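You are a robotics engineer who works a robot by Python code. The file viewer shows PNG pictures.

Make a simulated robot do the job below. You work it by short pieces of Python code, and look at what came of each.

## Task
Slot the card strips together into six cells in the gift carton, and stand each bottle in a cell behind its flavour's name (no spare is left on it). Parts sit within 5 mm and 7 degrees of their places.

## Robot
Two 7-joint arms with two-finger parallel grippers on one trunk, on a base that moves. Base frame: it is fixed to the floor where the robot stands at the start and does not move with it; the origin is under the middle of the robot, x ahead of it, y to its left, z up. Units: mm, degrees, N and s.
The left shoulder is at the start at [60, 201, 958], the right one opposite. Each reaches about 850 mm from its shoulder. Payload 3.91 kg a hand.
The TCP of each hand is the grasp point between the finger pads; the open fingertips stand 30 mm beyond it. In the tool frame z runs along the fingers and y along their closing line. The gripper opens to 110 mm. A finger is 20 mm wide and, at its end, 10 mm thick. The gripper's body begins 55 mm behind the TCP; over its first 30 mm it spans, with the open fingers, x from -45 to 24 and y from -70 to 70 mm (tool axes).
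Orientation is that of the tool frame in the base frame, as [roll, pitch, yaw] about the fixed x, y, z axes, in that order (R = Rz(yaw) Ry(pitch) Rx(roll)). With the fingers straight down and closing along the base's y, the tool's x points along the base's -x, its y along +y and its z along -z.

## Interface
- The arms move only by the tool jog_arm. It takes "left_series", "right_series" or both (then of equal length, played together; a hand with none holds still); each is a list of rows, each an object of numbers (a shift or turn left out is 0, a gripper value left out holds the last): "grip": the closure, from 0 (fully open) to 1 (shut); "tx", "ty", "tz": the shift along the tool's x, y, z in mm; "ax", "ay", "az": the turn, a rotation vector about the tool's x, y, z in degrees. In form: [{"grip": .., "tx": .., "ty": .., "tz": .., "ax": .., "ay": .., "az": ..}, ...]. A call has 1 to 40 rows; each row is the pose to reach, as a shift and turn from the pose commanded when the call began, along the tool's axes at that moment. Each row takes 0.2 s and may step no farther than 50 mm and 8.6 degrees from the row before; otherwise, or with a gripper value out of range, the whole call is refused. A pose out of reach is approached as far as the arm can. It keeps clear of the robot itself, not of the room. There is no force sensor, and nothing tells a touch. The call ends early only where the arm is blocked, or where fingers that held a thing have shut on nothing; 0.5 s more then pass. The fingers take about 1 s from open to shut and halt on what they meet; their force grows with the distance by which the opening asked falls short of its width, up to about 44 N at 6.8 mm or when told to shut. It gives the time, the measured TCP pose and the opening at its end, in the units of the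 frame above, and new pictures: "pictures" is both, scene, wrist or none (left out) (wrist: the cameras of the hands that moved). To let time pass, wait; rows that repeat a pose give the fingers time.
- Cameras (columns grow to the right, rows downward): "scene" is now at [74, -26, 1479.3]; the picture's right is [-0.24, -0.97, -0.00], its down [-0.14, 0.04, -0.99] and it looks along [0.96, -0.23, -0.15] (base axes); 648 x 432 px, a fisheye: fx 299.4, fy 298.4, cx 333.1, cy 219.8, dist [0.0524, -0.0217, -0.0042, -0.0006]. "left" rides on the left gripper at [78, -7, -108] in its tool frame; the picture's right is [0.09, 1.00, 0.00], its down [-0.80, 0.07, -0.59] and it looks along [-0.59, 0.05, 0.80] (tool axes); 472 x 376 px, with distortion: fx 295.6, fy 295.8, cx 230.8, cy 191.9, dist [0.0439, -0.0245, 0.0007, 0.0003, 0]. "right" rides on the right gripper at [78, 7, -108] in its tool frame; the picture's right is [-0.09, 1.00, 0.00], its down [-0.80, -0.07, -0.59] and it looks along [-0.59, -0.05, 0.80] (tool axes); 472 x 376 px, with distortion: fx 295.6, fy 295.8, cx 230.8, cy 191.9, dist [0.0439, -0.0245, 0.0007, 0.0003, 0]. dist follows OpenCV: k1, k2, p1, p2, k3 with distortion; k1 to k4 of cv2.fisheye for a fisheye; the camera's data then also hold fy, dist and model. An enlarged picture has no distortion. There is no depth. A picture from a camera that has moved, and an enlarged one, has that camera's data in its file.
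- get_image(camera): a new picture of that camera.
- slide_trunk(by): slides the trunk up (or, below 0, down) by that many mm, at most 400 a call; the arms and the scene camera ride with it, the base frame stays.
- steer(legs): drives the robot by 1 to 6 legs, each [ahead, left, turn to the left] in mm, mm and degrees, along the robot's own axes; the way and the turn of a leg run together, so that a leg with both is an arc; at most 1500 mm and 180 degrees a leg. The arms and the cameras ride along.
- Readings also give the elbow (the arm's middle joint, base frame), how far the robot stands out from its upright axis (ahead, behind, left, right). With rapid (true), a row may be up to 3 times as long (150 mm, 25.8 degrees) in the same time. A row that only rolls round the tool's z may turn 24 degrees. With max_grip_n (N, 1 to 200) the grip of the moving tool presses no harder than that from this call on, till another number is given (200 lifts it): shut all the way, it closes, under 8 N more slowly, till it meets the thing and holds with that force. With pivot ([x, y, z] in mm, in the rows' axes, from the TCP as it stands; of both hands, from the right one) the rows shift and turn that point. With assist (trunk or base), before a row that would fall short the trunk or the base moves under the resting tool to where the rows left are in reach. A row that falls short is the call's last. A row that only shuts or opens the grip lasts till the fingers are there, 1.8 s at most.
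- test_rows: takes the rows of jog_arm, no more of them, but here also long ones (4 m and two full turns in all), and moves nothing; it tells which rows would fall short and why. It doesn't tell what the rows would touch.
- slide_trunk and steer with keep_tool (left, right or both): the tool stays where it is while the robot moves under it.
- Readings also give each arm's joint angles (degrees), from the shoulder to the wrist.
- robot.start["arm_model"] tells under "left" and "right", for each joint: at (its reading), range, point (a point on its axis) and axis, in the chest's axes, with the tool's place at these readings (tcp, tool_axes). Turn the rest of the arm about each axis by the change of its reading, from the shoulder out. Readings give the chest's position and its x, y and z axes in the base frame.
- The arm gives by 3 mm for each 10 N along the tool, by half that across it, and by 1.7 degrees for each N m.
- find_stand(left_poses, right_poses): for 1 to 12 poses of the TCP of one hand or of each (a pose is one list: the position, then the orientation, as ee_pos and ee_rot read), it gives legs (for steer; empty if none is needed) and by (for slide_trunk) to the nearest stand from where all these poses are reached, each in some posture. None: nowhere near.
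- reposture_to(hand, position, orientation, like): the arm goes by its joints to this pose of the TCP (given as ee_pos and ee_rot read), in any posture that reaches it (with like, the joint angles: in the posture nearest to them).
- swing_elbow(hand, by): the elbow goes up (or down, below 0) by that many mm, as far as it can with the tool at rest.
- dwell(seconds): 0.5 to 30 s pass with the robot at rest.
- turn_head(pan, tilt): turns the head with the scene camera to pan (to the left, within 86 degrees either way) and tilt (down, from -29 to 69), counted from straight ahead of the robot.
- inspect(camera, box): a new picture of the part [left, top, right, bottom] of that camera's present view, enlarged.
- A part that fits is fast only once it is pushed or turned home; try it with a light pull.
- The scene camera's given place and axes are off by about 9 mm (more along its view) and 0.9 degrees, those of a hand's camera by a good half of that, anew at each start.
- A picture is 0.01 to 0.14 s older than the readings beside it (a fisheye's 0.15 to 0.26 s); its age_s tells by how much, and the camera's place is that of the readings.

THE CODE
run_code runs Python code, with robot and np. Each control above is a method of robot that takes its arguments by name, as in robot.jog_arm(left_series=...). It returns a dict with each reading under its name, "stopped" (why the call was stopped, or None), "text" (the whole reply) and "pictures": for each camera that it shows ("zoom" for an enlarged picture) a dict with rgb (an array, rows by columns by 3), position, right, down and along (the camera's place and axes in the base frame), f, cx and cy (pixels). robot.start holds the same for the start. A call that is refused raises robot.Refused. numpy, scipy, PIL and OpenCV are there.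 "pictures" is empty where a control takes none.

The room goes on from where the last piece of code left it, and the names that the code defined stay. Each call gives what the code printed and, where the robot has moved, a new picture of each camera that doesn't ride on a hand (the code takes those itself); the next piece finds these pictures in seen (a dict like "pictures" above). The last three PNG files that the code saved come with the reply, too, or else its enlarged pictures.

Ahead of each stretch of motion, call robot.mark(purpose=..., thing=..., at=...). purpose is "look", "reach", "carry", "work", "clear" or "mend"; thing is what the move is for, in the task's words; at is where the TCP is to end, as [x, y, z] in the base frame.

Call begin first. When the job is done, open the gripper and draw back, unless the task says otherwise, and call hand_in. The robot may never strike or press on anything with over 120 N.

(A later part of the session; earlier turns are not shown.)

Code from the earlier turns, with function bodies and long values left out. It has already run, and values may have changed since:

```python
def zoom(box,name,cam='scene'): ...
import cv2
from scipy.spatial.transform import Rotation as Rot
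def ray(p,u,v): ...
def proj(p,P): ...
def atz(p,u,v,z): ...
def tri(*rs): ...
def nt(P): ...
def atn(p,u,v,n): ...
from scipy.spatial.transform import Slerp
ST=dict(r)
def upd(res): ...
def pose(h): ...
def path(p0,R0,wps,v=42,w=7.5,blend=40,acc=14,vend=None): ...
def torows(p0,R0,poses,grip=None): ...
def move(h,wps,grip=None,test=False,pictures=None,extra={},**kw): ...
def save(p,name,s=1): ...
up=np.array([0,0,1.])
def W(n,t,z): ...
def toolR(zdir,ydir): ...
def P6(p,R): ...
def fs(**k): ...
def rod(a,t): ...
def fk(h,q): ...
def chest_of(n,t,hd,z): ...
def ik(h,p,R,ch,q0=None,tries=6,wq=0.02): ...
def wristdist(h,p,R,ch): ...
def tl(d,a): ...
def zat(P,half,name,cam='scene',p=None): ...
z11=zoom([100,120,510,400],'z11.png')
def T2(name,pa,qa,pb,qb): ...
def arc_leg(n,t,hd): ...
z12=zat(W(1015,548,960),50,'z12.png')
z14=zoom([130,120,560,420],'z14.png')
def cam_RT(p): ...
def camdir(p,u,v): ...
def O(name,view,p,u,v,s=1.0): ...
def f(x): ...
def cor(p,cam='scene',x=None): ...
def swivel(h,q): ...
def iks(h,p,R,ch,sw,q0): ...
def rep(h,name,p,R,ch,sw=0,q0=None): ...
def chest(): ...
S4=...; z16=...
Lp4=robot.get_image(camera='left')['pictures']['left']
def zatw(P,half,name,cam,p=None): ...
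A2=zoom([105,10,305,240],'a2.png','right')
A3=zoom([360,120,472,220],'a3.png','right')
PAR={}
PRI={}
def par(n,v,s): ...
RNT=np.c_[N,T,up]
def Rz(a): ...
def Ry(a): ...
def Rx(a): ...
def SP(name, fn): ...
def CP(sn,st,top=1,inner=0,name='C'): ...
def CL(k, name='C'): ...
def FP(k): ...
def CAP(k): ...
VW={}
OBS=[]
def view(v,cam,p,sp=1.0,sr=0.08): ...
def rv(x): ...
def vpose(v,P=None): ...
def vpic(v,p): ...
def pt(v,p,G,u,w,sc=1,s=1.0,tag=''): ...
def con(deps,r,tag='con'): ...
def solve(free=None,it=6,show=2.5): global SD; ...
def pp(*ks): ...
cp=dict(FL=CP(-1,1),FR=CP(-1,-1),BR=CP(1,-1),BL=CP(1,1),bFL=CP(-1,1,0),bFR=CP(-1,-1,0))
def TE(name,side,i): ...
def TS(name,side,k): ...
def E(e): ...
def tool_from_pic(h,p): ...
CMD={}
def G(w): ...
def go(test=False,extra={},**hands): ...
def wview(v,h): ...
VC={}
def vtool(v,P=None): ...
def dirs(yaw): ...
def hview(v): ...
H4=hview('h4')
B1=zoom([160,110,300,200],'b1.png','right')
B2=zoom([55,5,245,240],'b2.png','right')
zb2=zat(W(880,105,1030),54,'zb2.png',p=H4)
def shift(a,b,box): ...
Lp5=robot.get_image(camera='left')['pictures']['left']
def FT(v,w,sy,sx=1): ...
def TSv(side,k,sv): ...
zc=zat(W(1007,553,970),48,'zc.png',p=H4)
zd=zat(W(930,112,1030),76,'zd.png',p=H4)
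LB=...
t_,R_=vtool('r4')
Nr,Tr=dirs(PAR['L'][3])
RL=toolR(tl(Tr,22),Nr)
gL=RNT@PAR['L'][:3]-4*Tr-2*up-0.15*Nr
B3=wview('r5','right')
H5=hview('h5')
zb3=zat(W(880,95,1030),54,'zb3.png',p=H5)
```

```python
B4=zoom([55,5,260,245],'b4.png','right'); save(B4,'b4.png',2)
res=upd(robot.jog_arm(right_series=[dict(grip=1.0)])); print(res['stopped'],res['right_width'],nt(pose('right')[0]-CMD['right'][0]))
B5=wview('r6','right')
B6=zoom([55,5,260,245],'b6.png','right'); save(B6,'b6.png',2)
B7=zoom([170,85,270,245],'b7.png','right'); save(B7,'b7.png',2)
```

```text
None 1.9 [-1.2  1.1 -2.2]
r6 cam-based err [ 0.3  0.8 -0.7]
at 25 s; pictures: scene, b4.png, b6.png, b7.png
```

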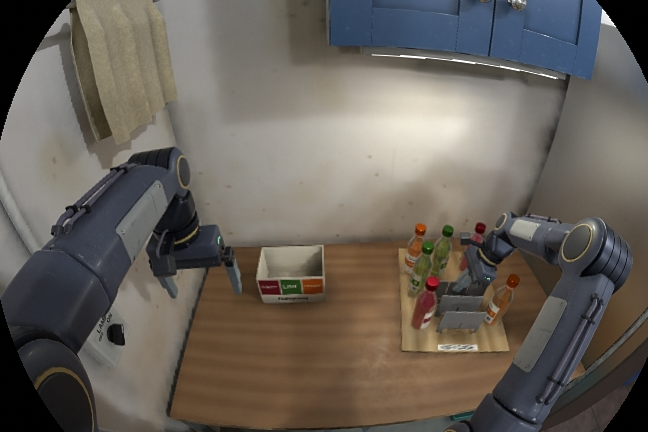

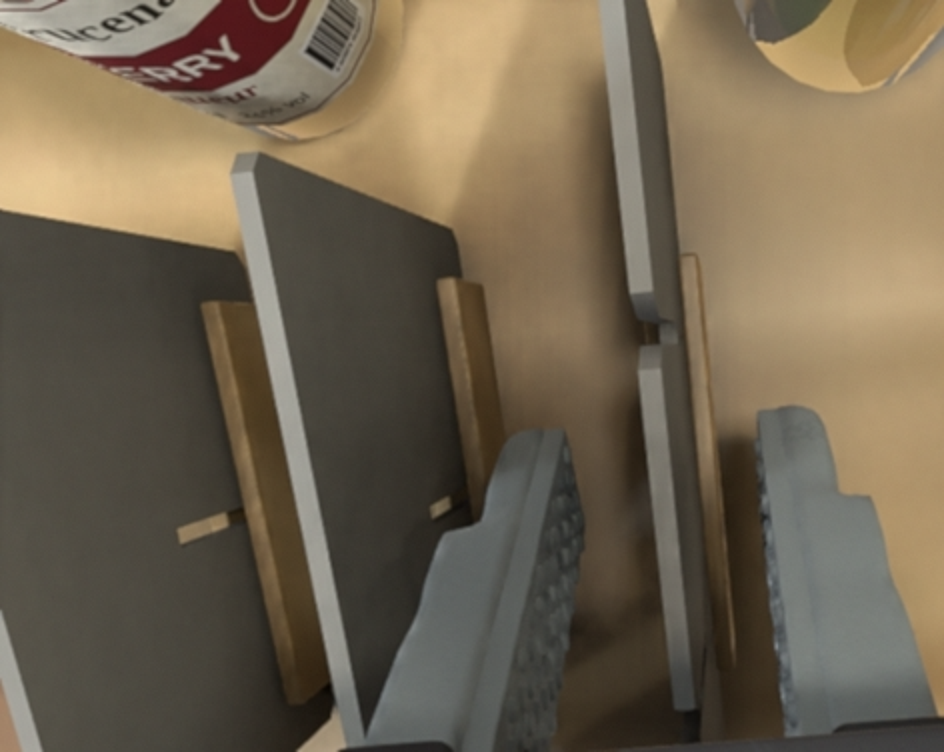

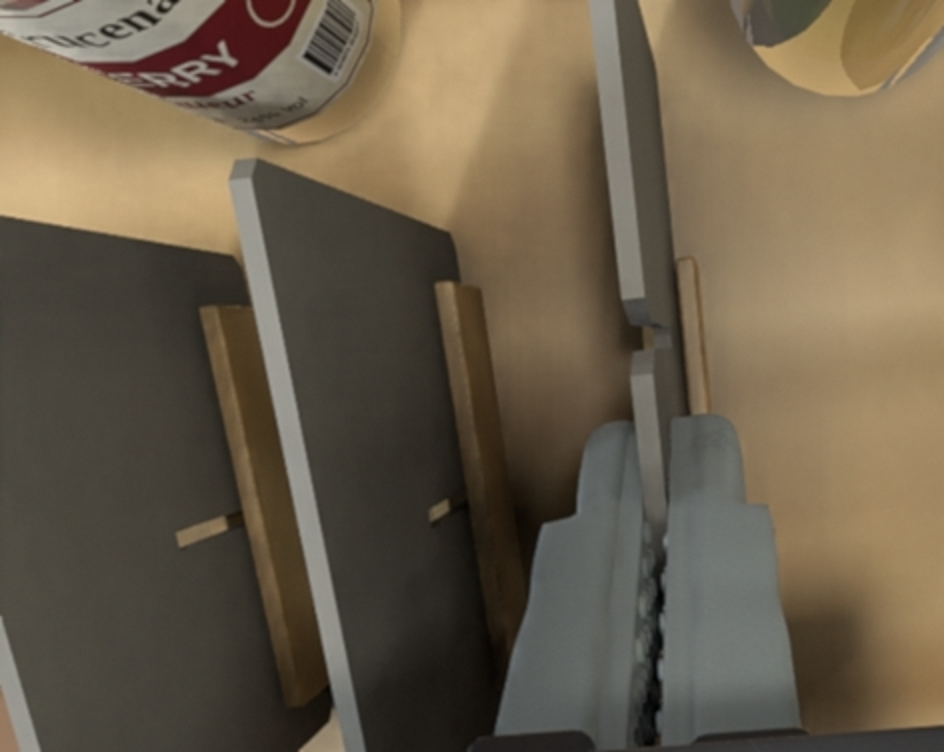

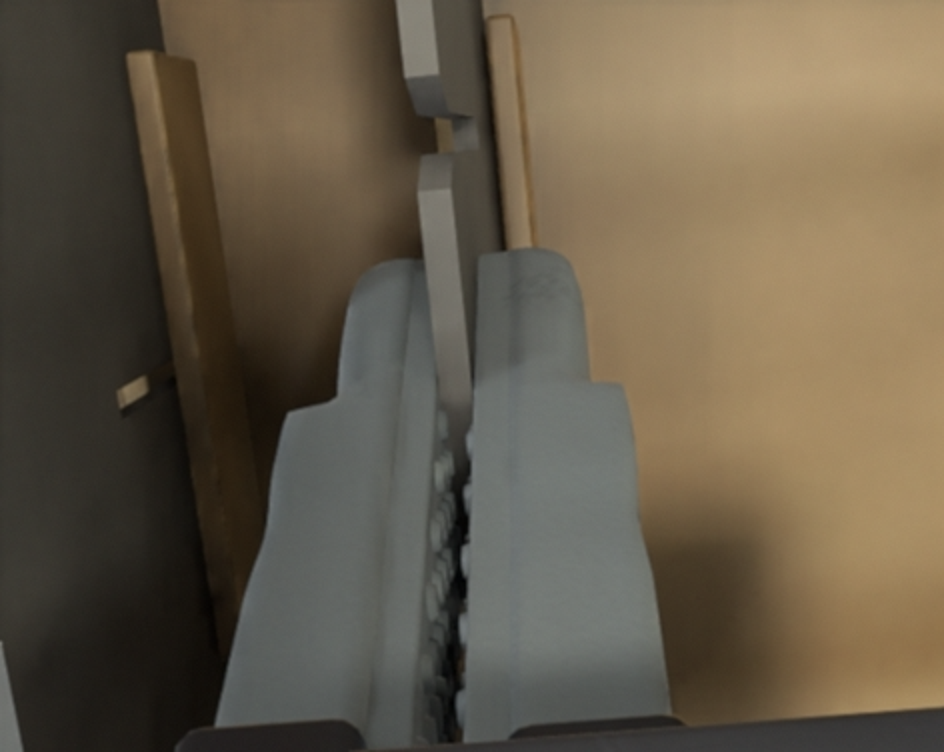

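```python
def TEv(name,side,i,sv): return SP(name,lambda d:(sv*d[3]/2,side*(d[i]/2-d[4]),0))
def SLT(name,su,sv=1): return SP(name,lambda d:(sv*d[3]/2,su*d[5]/2,-d[2]+d[8]))
def BC(name,side,sv,i=1): return SP(name,lambda d:(sv*d[3]/2,side*d[i]/2,-d[2]+d[4]))
for G_,q5,q6 in [(TEv('s2',1,1,-1),(231,174),(229,180)),(TEv('s2',1,1,1),(252,171),(250,176)),(SLT('s1',1),(177,529),(175,534)),(SLT('s1',-1),(180,545),(178,549)),(SLT('s2',1),(430,508),(428,513)),(BC('s1',1,1),(236,253),(233,257)),(BC('s2',1,1),(453,230),(450,234)),(TSv(1,1,-1),(630,295),None),(TSv(1,1,1),(652,293),None),(TSv(1,-1,-1),(638,369),None),(TSv(1,-1,1),(660,367),None),(TSv(-1,1,-1),(672,711),None),(TSv(-1,1,1),(693,709),None)]:
    pt('r5',B4,G_,*q5,2,1.5)
    if q6: pt('r6',B6,G_,*q6,2,1.5)
for k,q in dict(g1=(153,588),g2=(376,612),g3=(383,643),g4=(156,617)).items(): pt('h5',zb3,FP(k),*q)
con(['v_h4','v_h5'],lambda P:(P['v_h4']-P['v_h5']+np.r_[VW['h4'][2]-VW['h5'][2],Rot.from_matrix(VW['h4'][1]@VW['h5'][1].T).as_rotvec(degrees=True)])/[.2,.2,.2,.02,.02,.02])
solve(); pp('cal_right','sd','L','s1','s2','C','cd','capz')
for v_ in('r4','r5','r6'):
    t_,R_=vtool(v_); print(v_,nt(t_),nt(t_-VC[v_][0]),np.round(nt(Rot.from_matrix(R_@VC[v_][1].as_matrix().T).as_rotvec(degrees=True)),2).tolist())
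t_,R_=vtool('r6')
def held(name,v):
    t_,R_=vtool(v); c=R_.T@(RNT@PAR[name][:3]-t_); u_=R_.T@up; print('held',c,np.degrees(np.arctan2(u_[0],-u_[2])),np.degrees(u_[1]))
    c[1]=0; return c,np.degrees(np.arctan2(u_[0],-u_[2]))
cL,aL=held('L','r6')
CMD['right']=(t_,CMD['right'][1])
Nc,Tc=dirs(PAR['C'][3]); RL2=toolR(tl(Tc,22),Nc)
def tcp_for(P,R,c): return P-R.apply(c)
hov=tcp_for(RNT@PAR['C'][:3]+up*(PAR['sd'][2]+12),RL2,cL)
p0=CMD['right'][0]
wp=[(p0+up*40,RL,20),(p0+up*208,RL),(W(955,400,1205),Slerp([0,1],Rot.concatenate([RL,RL2]))(.6)),(hov+up*22,RL2),(hov,RL2,14)]
d=dict(wps=wp,blend=[0,45,70,15])
go(test=True,right=d)
# outline of the hand camera's housing, for the later handover
t5,R5=vtool('r5'); pz=vpic('h5',zb3)
for q in [(244,33),(245,92),(298,90),(298,62),(291,31),(248,63)]:
    o,dd=ray(pz,*q); o=R5.T@(o-t5); dd=R5.T@dd; print(q,[(o+dd*(y-o[1])/dd[1]).round(0) for y in(-12,26)])
```

```text
cost 110.6 for 222 obs []
cal_right [-0.06, 0.1, 0.64, 4.99, 0.87, -1.28] +- [0.13, 0.15, 0.14, 0.42, 0.58, 0.88]
sd [171.26, 113.3, 93.84, 2.98, 2.43, 3.34, 58.93, 3.2, 47.97] +- [0.76, 0.53, 0.78, 0.11, 0.24, 0.24, 0.25, 0.14, 0.69]
L [901.54, 109.84, 1005.57, -9.9, 0.1] +- [0.49, 0.59, 1.02, 0.18, 0.58]
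s1 [803.37, 127.03, 1005.52, -9.61, 0.14] +- [0.61, 0.65, 1.02, 0.25, 0.26]
s2 [852.48, 118.24, 1005.5, -9.62, 0.01] +- [0.55, 0.61, 1.02, 0.26, 0.21]
C [1005.7, 559.71, 1010.6, -0.09] +- [1.58, 1.36, 1.31, 0.19]
cd [178.61, 120.83, 107.68, 2.45] +- [0.59, 0.52, 0.54, 0.27]
capz [1091.74] +- [1.11]
r4 [ 901.5  100.5 1086.6] [-2.5  0.1  0.6] [-0.03, 0.07, -0.03]
r5 [ 899.9  106.4 1003.9] [-1.2  0.7 -1.1] [0.07, 0.19, 0.03]
r6 [ 900.4  106.9 1004. ] [-0.7  1.2 -1. ] [0.11, 0.07, -0.08]
held [ 3.4  0.6 -0.3] 22.09762655055235 -0.08768481158129067
21 rows: every row is in reach
(244, 33) [array([ 118.,  -12., -146.]), array([  92.,   26., -123.])]
(245, 92) [array([  95.,  -12., -116.]), array([ 67.,  26., -91.])]
(298, 90) [array([  75.,  -12., -128.]), array([  45.,   26., -104.])]
(298, 62) [array([  86.,  -12., -142.]), array([  57.,   26., -120.])]
(291, 31) [array([ 101.,  -12., -156.]), array([  73.,   26., -135.])]
(248, 63) [array([ 105.,  -12., -132.]), array([  78.,   26., -108.])]
at 25 s; pictures: scene
```

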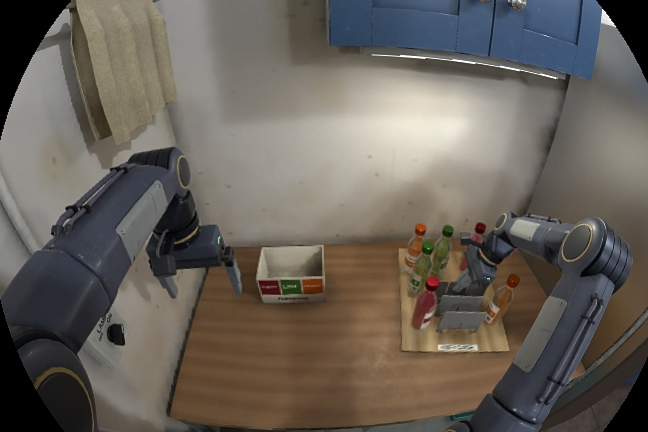

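```python
seatL=tcp_for(RNT@PAR['C'][:3]+up*(-PAR['cd'][2]+2.5+PAR['sd'][2]),RL2,cL)
robot.mark(purpose="carry",thing="long card strip",at=seatL.tolist())
res=go(right=d)
B8=wview('r7','right'); save(B8,'b0.png',2)
H6=hview('h6'); zc6=zat(W(1006,555,1040),66,'zc6.png',p=H6)
B9=zoom([110,5,340,245],'b9.png','right'); save(B9,'b9.png',2)
```

```text
21 rows; stopped: None t 30.6 chest [530.8, 281.1, 1140.2]
  right [1004.5  553.3 1114.7] err [-1.2 -3.3 -0.2] rot [-0.1, 0.09, 0.03] w 1.9 q [-16, 62, 11, 39, -9, 77, 117] elbow [ 732.  322. 1316.]
r7 cam-based err [-0.1 -3.1  0.6]
at 31 s; pictures: scene, b0.png, zc6.png, b9.png
```

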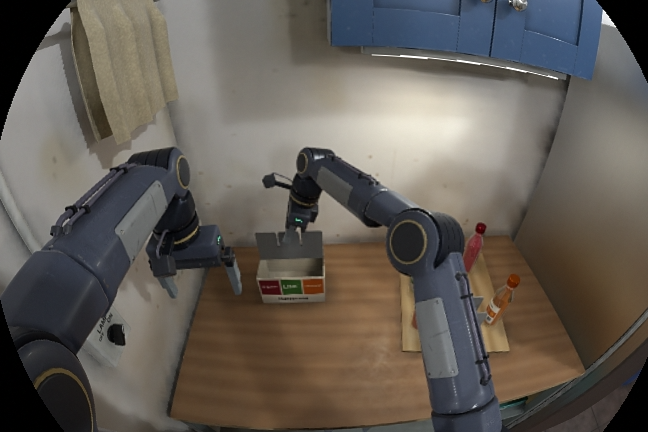

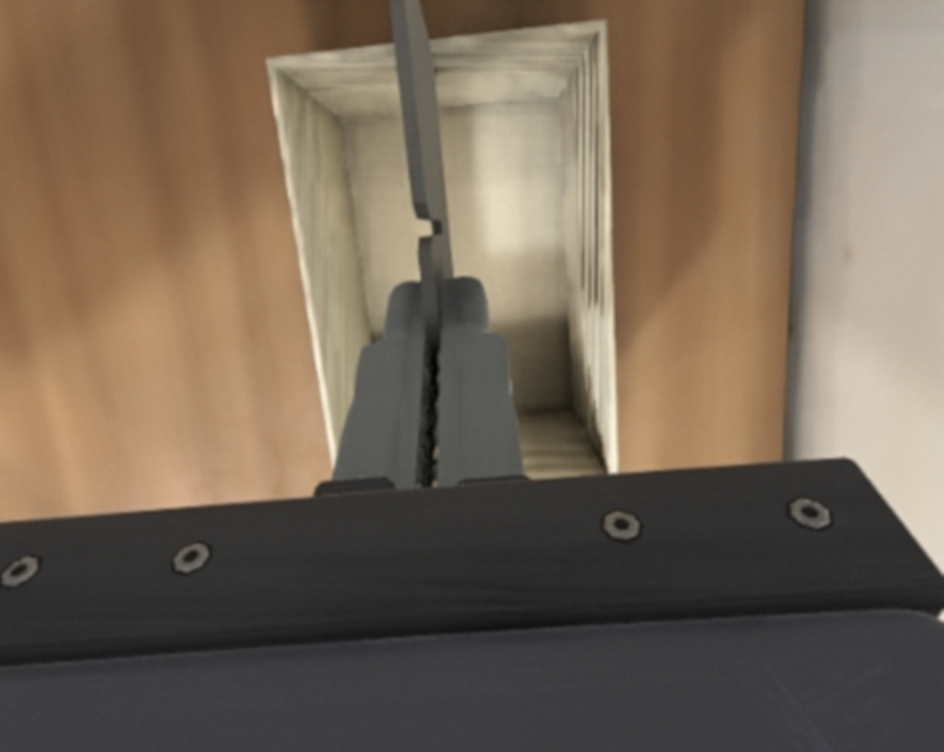

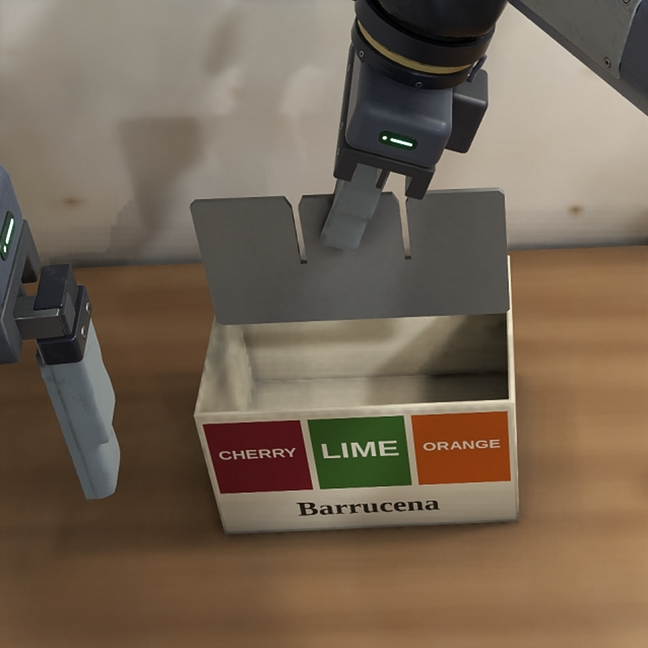

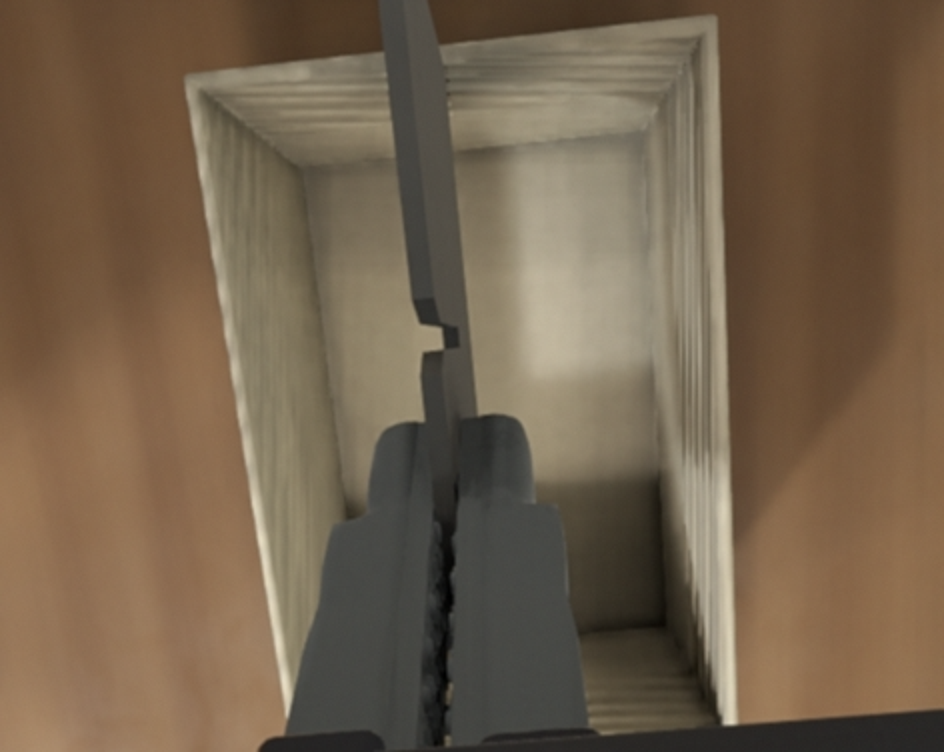

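```python
def heldpar(name,c,a,sy): par(name,[c[0],0,c[2],a,0,0],[.7,.25,.8,.25,.15,.15]); HS[name]=sy
HS={}
def heldpose(name,P=None):
    P=P or PAR; h=P[name]; a=np.radians(h[3]); w=np.array([np.sin(a),0,-np.cos(a)]); v=np.array([0,HS[name],0.]); 
    return h[:3], np.c_[v,np.cross(w,v),w]@Rz(h[4])@Ry(h[5])
def HP(name,v,fn):
    def g(P):
        t,R=vtool(v,P); c,M=heldpose(name,P); return t+R@(c+M@np.array(fn(P['sd'])))
    return (('v_'+v,'sd',name),g)
heldpar('hL',cL,aL,1)
zc7=zat(W(1006,558,1020),46,'zc7.png',p=H6); save(zc7,'zc7.png',2)
B10=zoom([120,2,320,70],'b10.png','right'); save(B10,'b10.png',2)
Lp7=wview('l7','left'); L7=zoom([75,140,215,235],'l7.png','left'); save(L7,'l7.png',2)
```

```text
l7 cam-based err [1.5 0.4 0.1]
at 31 s; pictures: zc7.png, b10.png, l7.png
```

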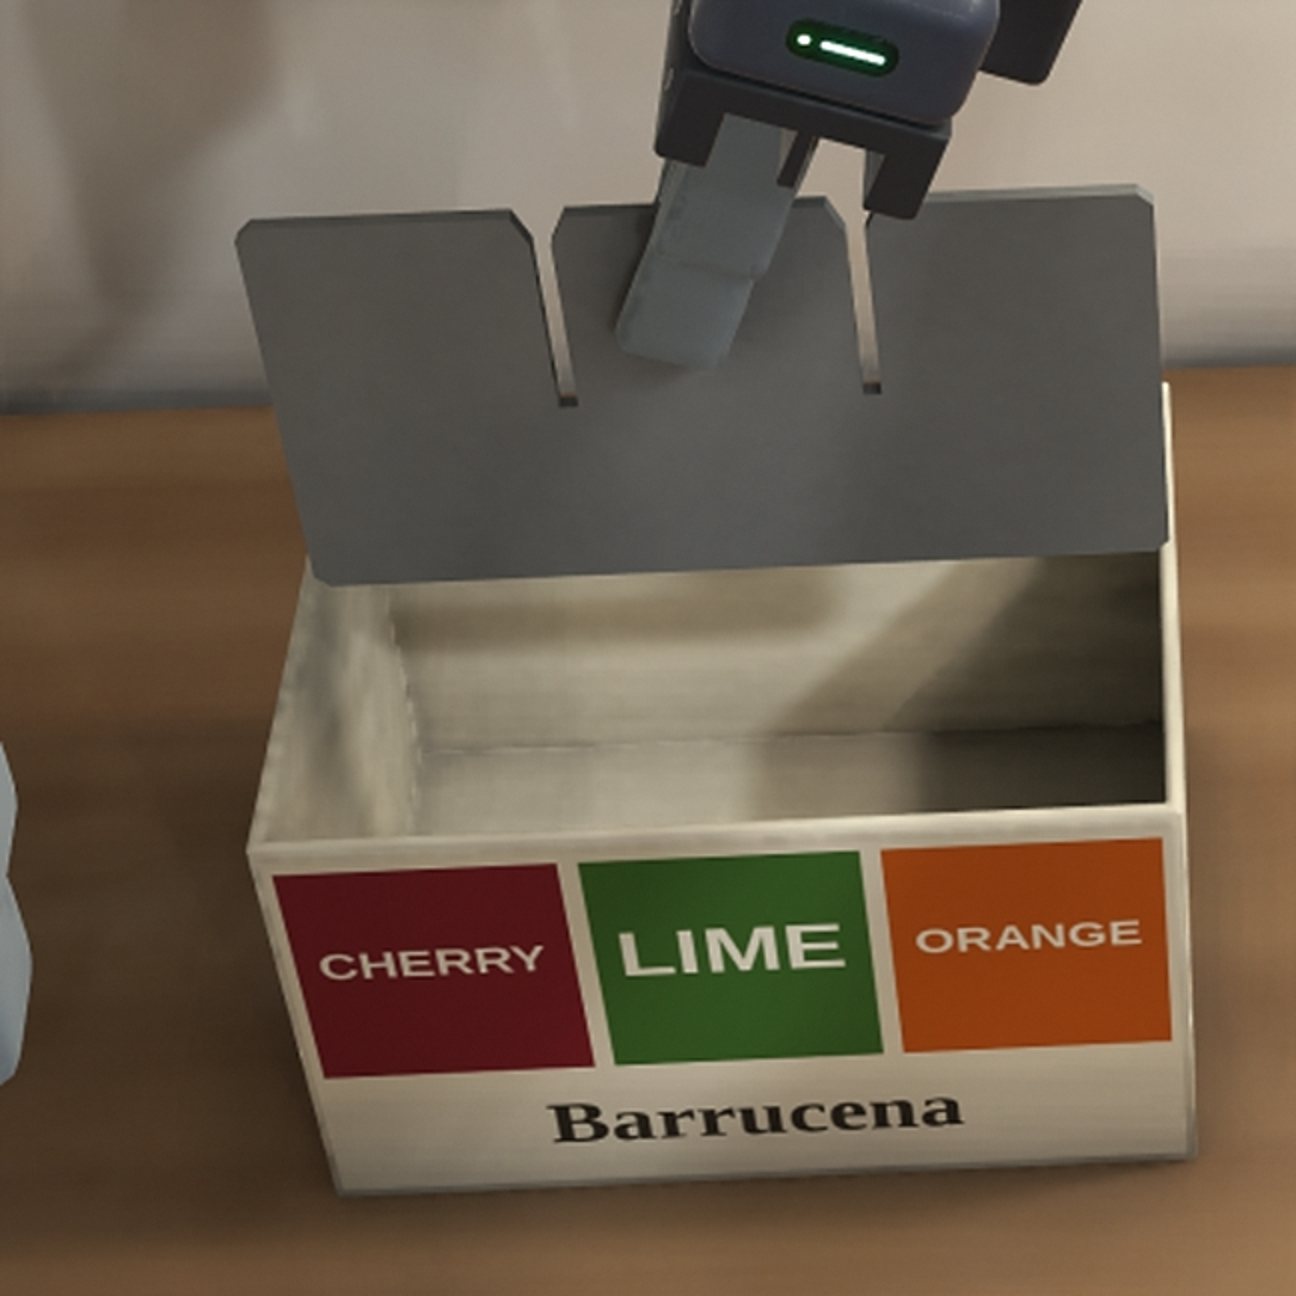

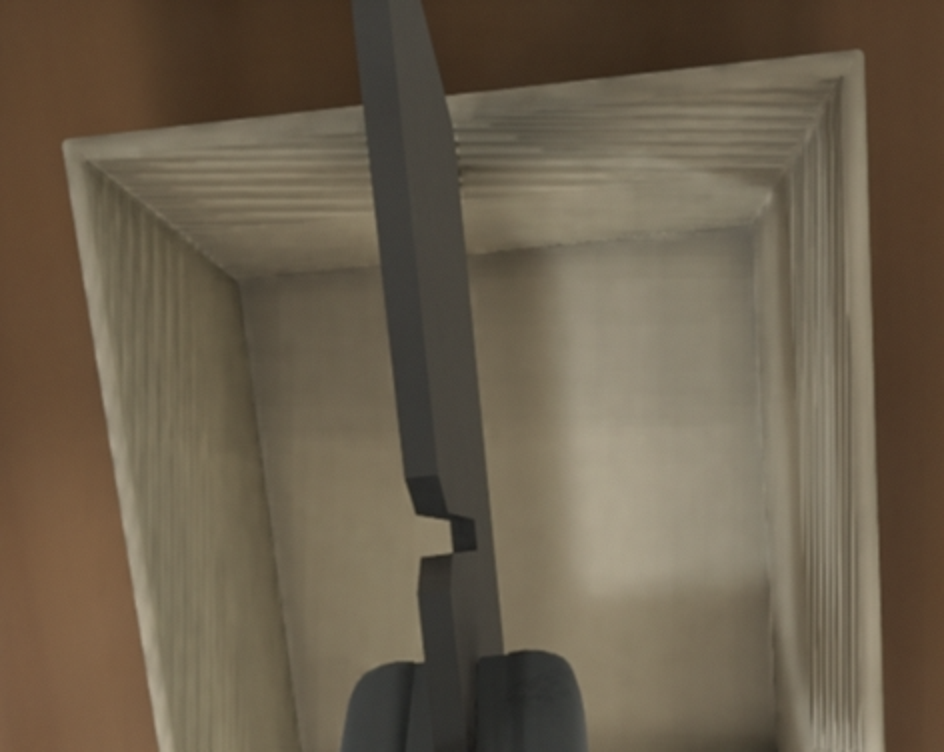

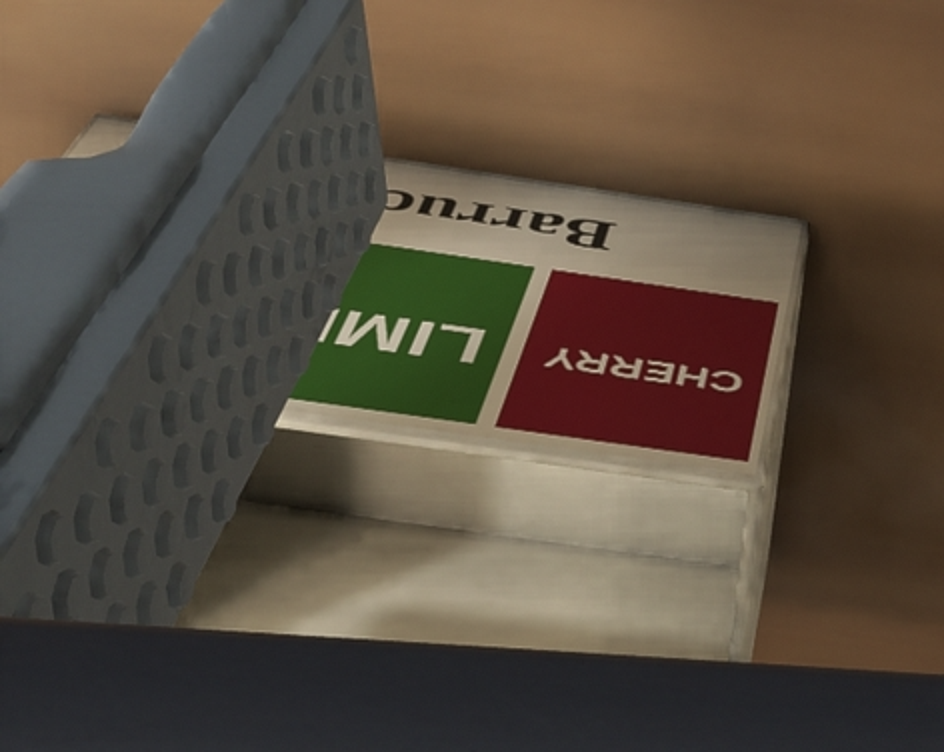

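```python
def ln(v,p,G1,G2,u,w,sc=1,s=1.0):
    u=(u+.5)/sc-.5; w=(w+.5)/sc-.5; d=camdir(p,u,w); sg=np.hypot(s/sc/p['f'],2e-4)
    def r(P):
        R,t=vpose(v,P); n=np.cross(R.T@(G1[1](P)-t),R.T@(G2[1](P)-t)); return n@d/np.linalg.norm(n)/sg
    OBS.append((set(G1[0])|set(G2[0])|{'v_'+v,'cal_'+VW[v][0]},r,f'{v}:line:{u*sc:.0f},{w*sc:.0f}'))
par('fl',[2.5],1)
def CF(sn,st,name='C'): return ((name,'cd','fl'),lambda P: RNT@(P[name][:3]+Rz(P[name][3])@np.array([sn*(P['cd'][1]/2-P['cd'][3]),st*(P['cd'][0]/2-P['cd'][3]),P['fl'][0]-P['cd'][2]])))
for G_,q in [(cp['FL'],(246,853)),(cp['FR'],(1184,812)),(cp['BR'],(1169,382)),(cp['bFL'],(337,1194)),(cp['bFR'],(1197,1157)),(CP(-1,-1,1,1),(1167,801)),(CL('la'),(272,876)),(CL('lb'),(557,863)),(CL('lc'),(595,1066)),(CL('ld'),(324,1078)),(CL('le'),(880,850)),(CL('lf'),(1162,838)),(CL('lg'),(1171,1040)),(CL('lh'),(904,1052))]: pt('h6',zc7,G_,*q,2,2)
pt('h6',zc7,CF(1,1),419,752,2,4)
for fn,q in [(lambda d:(-d[3]/2,d[0]/2,-d[4]),(236,245)),(lambda d:(d[3]/2,d[0]/2-d[4],0),(250,220)),(lambda d:(d[3]/2,-d[0]/2+d[4],0),(1137,184)),(lambda d:(-d[3]/2,-d[0]/2,-d[4]),(1154,208)),(lambda d:(-d[3]/2,-d[0]/2,-d[2]+d[4]),(1169,540)),(lambda d:(-d[3]/2,d[0]/2,-d[2]+d[4]),(313,576)),(lambda d:(-d[3]/2,d[0]/2-d[4],-d[2]),(328,586)),(lambda d:(-d[3]/2,d[6]/2,-d[8]),(568,406)),(lambda d:(-d[3]/2,-d[6]/2,-d[8]),(872,393)),(lambda d:(d[3]/2,d[6]/2+d[5]/2+d[7],0),(512,210)),(lambda d:(d[3]/2,d[6]/2-d[5]/2-d[7],0),(565,207)),(lambda d:(d[3]/2,-d[6]/2+d[5]/2+d[7],0),(826,197))]:
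    pt('h6',zc7,HP('hL','r7',fn),*q,2,2)
for fn,q in [(lambda d:(-d[3]/2,d[6]/2+d[5]/2+d[7],0),(405,479)),(lambda d:(d[3]/2,d[6]/2+d[5]/2+d[7],0),(438,476)),(lambda d:(-d[3]/2,d[6]/2-d[5]/2-d[7],0),(416,592)),(lambda d:(d[3]/2,d[6]/2+d[5]/2,-d[8]),(474,519)),(lambda d:(d[3]/2,d[6]/2-d[5]/2,-d[8]),(477,549))]:
    pt('r7',B10,HP('hL','r7',fn),*q,2,2)
pt('r7',B10,cp['FL'],62,141,2,2);pt('r7',B10,cp['BL'],863,49,2,2);pt('r7',B10,CP(1,1,1,1),843,72,2,4);pt('r7',B10,CP(-1,1,1,1),82,158,2,4);pt('r7',B10,CF(-1,1),239,280,2,4);pt('r7',B10,CF(1,1),753,224,2,4)
pt('r7',B9,CF(1,-1),666,626,2,3); ln('r7',B9,cp['BL'],cp['BR'],738,720,2,2); ln('r7',B9,cp['FL'],cp['FR'],282,700,2,2); ln('r7',B9,CP(1,1,1,1),CP(1,-1,1,1),724,720,2,3)
for G_,q in [(CL('la'),(749,461)),(CL('lb'),(495,426)),(CL('lc'),(551,269)),(CL('ld'),(779,302)),(cp['bFL'],(809,220)),(cp['bFR'],(96,117)),(cp['FL'],(766,479))]: pt('l7',L7,G_,*q,2,2.5)
pt('l7',Lp7,FT('l7',110.1,-1),258,261,2,2);pt('l7',Lp7,FT('l7',110.1,1),668,292,2,2);pt('l7',L7,FT('l7',110.1,-1,-1),388,200,2,6);pt('l7',Lp7,FT('l7',110.1,1,-1),650,349,2,3)
solve(); pp('cal_scene','cal_right','cal_left','sd','hL','C','cd','fl','ft','v_l7','v_h6','v_h5')
def rel(name,v,ref='C'):
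    t_,R_=vtool(v); c,M=heldpose(name); Rc_=RNT@Rz(PAR[ref][3]); o=RNT@PAR[ref][:3]
    top=Rc_.T@(t_+R_@c-o); Mm=Rc_.T@R_@M; print('top centre',np.round(top,2).tolist(),'bottom centre',np.round(top-Mm[:,2]*PAR['sd'][2],2).tolist(),'rot',np.round(Rot.from_matrix(Mm).as_euler('xyz',degrees=True),2).tolist(),'tool-cmd',nt(t_-VC[v][0]))
rel('hL','r7')
pw=vpic('l7',Lp7); print('wall/table edge',[nt(atz(pw,u/2,v/2,903)) for u,v in[(752,2),(568,465),(782,3),(590,465)]])
print('wall corner',tri(ray(vpic('h1',z11),263,185),ray(vpic('h2',z14),135,245)),[nt(atn(vpic('h2',z14),135,245,n))for n in(1195,1210)],[nt(atn(vpic('h6',H6),186,175,n))for n in(1195,1210)])
```

```text
cost 143.4 for 275 obs []
cal_scene [-0.11, -0.62, 0.51, -2.99, 9.82, -2.06] +- [0.09, 0.1, 0.08, 1.53, 1.39, 1.32]
cal_right [-0.15, 0.12, 0.69, 4.87, 0.21, -0.56] +- [0.1, 0.11, 0.1, 0.31, 0.44, 0.68]
cal_left [-0.1, -0.28, 0.41, 0.25, 2.33, -8.74] +- [0.19, 0.18, 0.17, 0.68, 0.75, 1.03]
sd [171.38, 113.4, 93.82, 2.98, 2.55, 3.39, 58.8, 3.16, 47.74] +- [0.44, 0.39, 0.46, 0.1, 0.17, 0.2, 0.19, 0.11, 0.39]
hL [3.8, 0.03, -0.33, 21.92, 0.02, 0.02] +- [0.35, 0.14, 0.62, 0.13, 0.13, 0.13]
C [1006.26, 560.53, 1009.76, -0.1] +- [0.7, 0.65, 0.85, 0.1]
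cd [179.21, 121.07, 107.91, 2.64] +- [0.34, 0.34, 0.4, 0.19]
fl [2.58] +- [0.81]
ft [9.28, 0.68, 29.7] +- [0.22, 0.13, 0.57]
v_l7 [-0.15, -0.43, 0.17, -0.01, -0.0, -0.02] +- [0.75, 0.72, 0.75, 0.07, 0.07, 0.07]
v_h6 [0.08, -0.25, -0.44, 0.02, 0.02, -0.02] +- [0.82, 0.82, 0.79, 0.06, 0.06, 0.06]
v_h5 [-0.21, 0.14, 0.2, -0.02, 0.02, 0.01] +- [0.64, 0.64, 0.56, 0.05, 0.05, 0.05]
top centre [-1.23, -3.31, 107.01] bottom centre [-1.46, -3.33, 13.19] rot [-0.01, 0.14, -0.01] tool-cmd [-0.7 -2.8  0.1]
wall/table edge [array([668.5, 851.4, 903. ]), array([1078.4,  849. ,  903. ]), array([665.9, 870.2, 903. ]), array([1074.4,  871.5,  903. ])]
wall corner (array([1369.4,  325.1,  954.9]), [6.1, 6.1]) [array([1195. ,  881.6,  906. ]), array([1210. ,  889.6,  894.4])] [array([1195. ,  879.8, 1197.2]), array([1210. ,  888. , 1189.2])]
at 31 s; pictures: none, as the robot has not moved
```

```python
def nudge(h,dn_,dt_,dz_,rot=(0,0,0),**kw):
    p,R=CMD[h]; return dict(wps=[(p+W(dn_,dt_,dz_),Rot.from_rotvec(RNT@np.array(rot,float),degrees=True)*R)],**kw)
res=go(right=nudge('right',1.3,3.3,-10.5,v=8,acc=5))
B11=wview('r8','right'); H7=hview('h7')
zc8=zat(W(1006,558,1020),46,'zc7.png',p=H6); save(zc8,'zc7.png',2)
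B12=zoom([120,2,320,70],'b10.png','right'); save(B12,'b10.png',2)
```

```text
3 rows; stopped: None t 31.6 chest [530.9, 281.2, 1140.2]
  right [1006.3  559.6 1102.9] err [-0.7 -0.3 -1.5] rot [0.0, 0.09, 0.03] w 1.9 q [-16, 63, 11, 39, -9, 76, 117] elbow [ 736.  326. 1308.]
r8 cam-based err [-0.4 -2.7  0. ]
at 32 s; pictures: scene, zc7.png, b10.png
```

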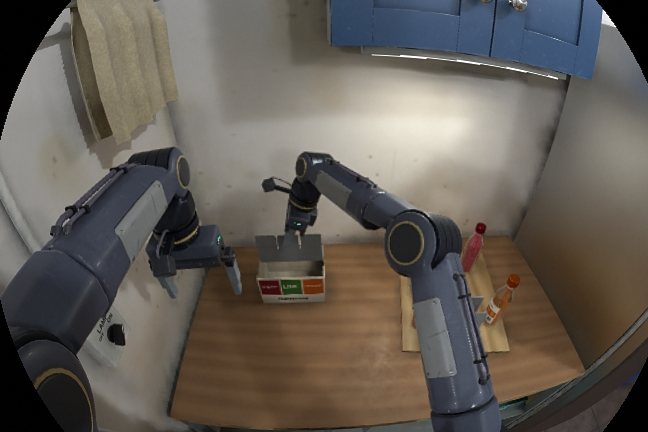

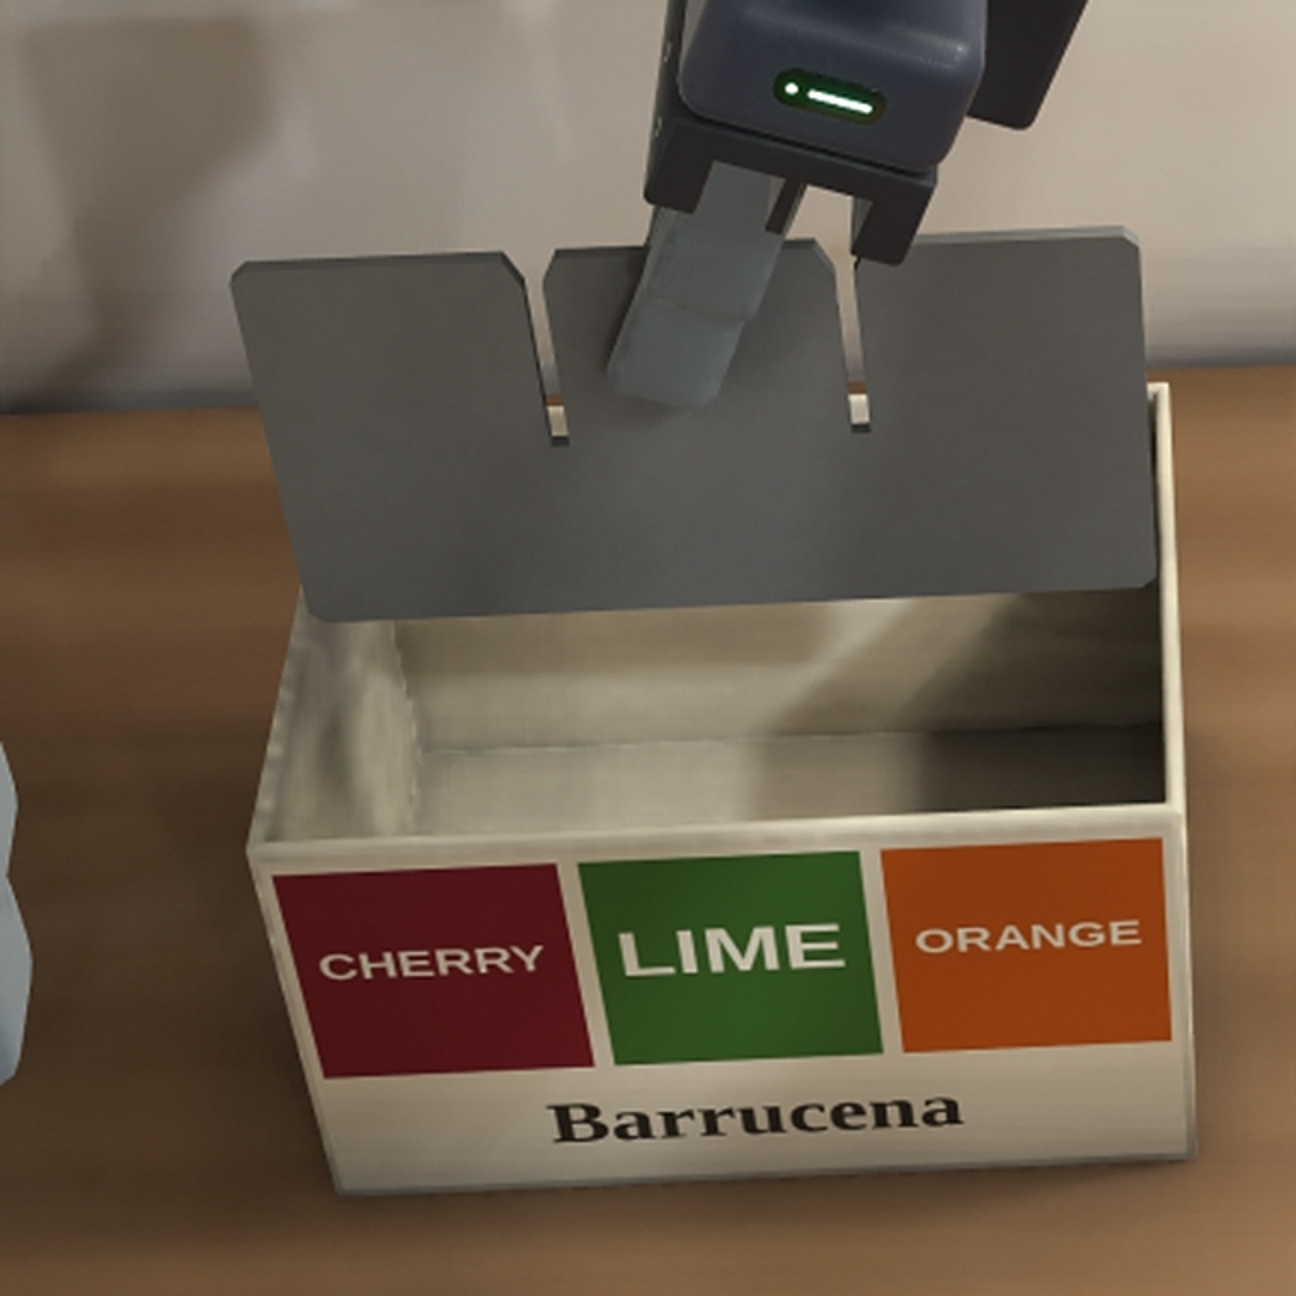

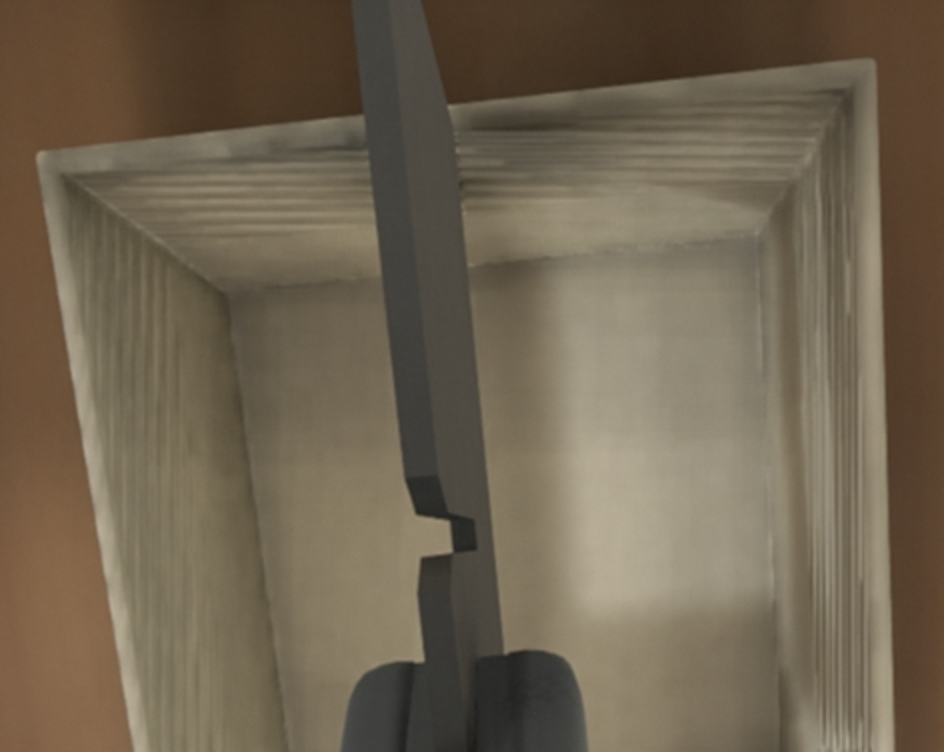

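```python
for fn,q in [(lambda d:(-d[3]/2,d[0]/2,-d[4]),(230,287)),(lambda d:(d[3]/2,d[0]/2-d[4],0),(244,262)),(lambda d:(d[3]/2,-d[0]/2+d[4],0),(1123,226)),(lambda d:(-d[3]/2,-d[0]/2,-d[4]),(1140,250)),(lambda d:(-d[3]/2,-d[0]/2,-d[2]+d[4]),(1156,577)),(lambda d:(-d[3]/2,d[0]/2,-d[2]+d[4]),(306,612)),(lambda d:(-d[3]/2,d[0]/2-d[4],-d[2]),(321,622)),(lambda d:(-d[3]/2,d[6]/2,-d[8]),(560,445)),(lambda d:(-d[3]/2,-d[6]/2,-d[8]),(861,432))]:
    pt('h6',zc8,HP('hL','r8',fn),*q,2,2)
pt('r8',B12,cp['FL'],36,152,2,2);pt('r8',B12,cp['BL'],876,57,2,2);pt('r8',B12,CP(1,1,1,1),854,82,2,4);pt('r8',B12,CP(-1,1,1,1),58,171,2,4);pt('r8',B12,CF(-1,1),226,292,2,4);pt('r8',B12,CF(1,1),758,235,2,4)
ln('r8',B12,cp['BL'],cp['BR'],895,745,2,2); ln('r8',B12,cp['FL'],cp['FR'],130,745,2,2)
solve(); rel('hL','r8'); pp('C','cd','fl')
t_,R_=vtool('r8'); c,M=heldpose('hL'); e=nt(t_+R_@c)-PAR['C'][:3]
dz=-(e[2]-PAR['sd'][2]+PAR['cd'][2]-PAR['fl'][0]); print(e,dz)
if abs(e[1])<0.9 and abs(e[0])<1.5:
    p,R=CMD['right']; q1=p+W(-e[0],-e[1],-14); q2=p+W(-e[0],-e[1],dz+0.8)
    res=go(right=dict(wps=[(q1,R,7),(q2,R,16)],acc=5,blend=4))
    B13=wview('r9','right'); H8=hview('h8')
    zc9=zat(W(1006,558,1020),46,'zc7.png',p=H6); save(zc9,'zc7.png',2)
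    B14=zoom([60,2,400,245],'b10.png','right'); save(B14,'b10.png',2)
```

```text
cost 153.5 for 292 obs []
top centre [-0.46, 0.13, 95.97] bottom centre [-0.74, 0.18, 2.05] rot [0.03, 0.17, 0.02] tool-cmd [-0.9 -2.3 -0.6]
C [1006.6, 560.86, 1009.52, -0.1] +- [0.55, 0.56, 0.78, 0.1]
cd [179.32, 121.32, 107.93, 2.73] +- [0.31, 0.31, 0.39, 0.16]
fl [2.57] +- [0.79]
[-0.5  0.1 96. ] -107.40922678821252
10 rows; stopped: None t 33.8 chest [531.8, 279.4, 1140.6]
  right [1007.4  559.2  997.9] err [-0.1 -0.6  0.1] rot [0.0, 0.09, 0.13] w 1.9 q [-12, 69, 12, 47, -11, 63, 115] elbow [ 752.  318. 1274.]
r9 cam-based err [ 0.2 -1.6  0.7]
at 34 s; pictures: scene, zc7.png, b10.png
```

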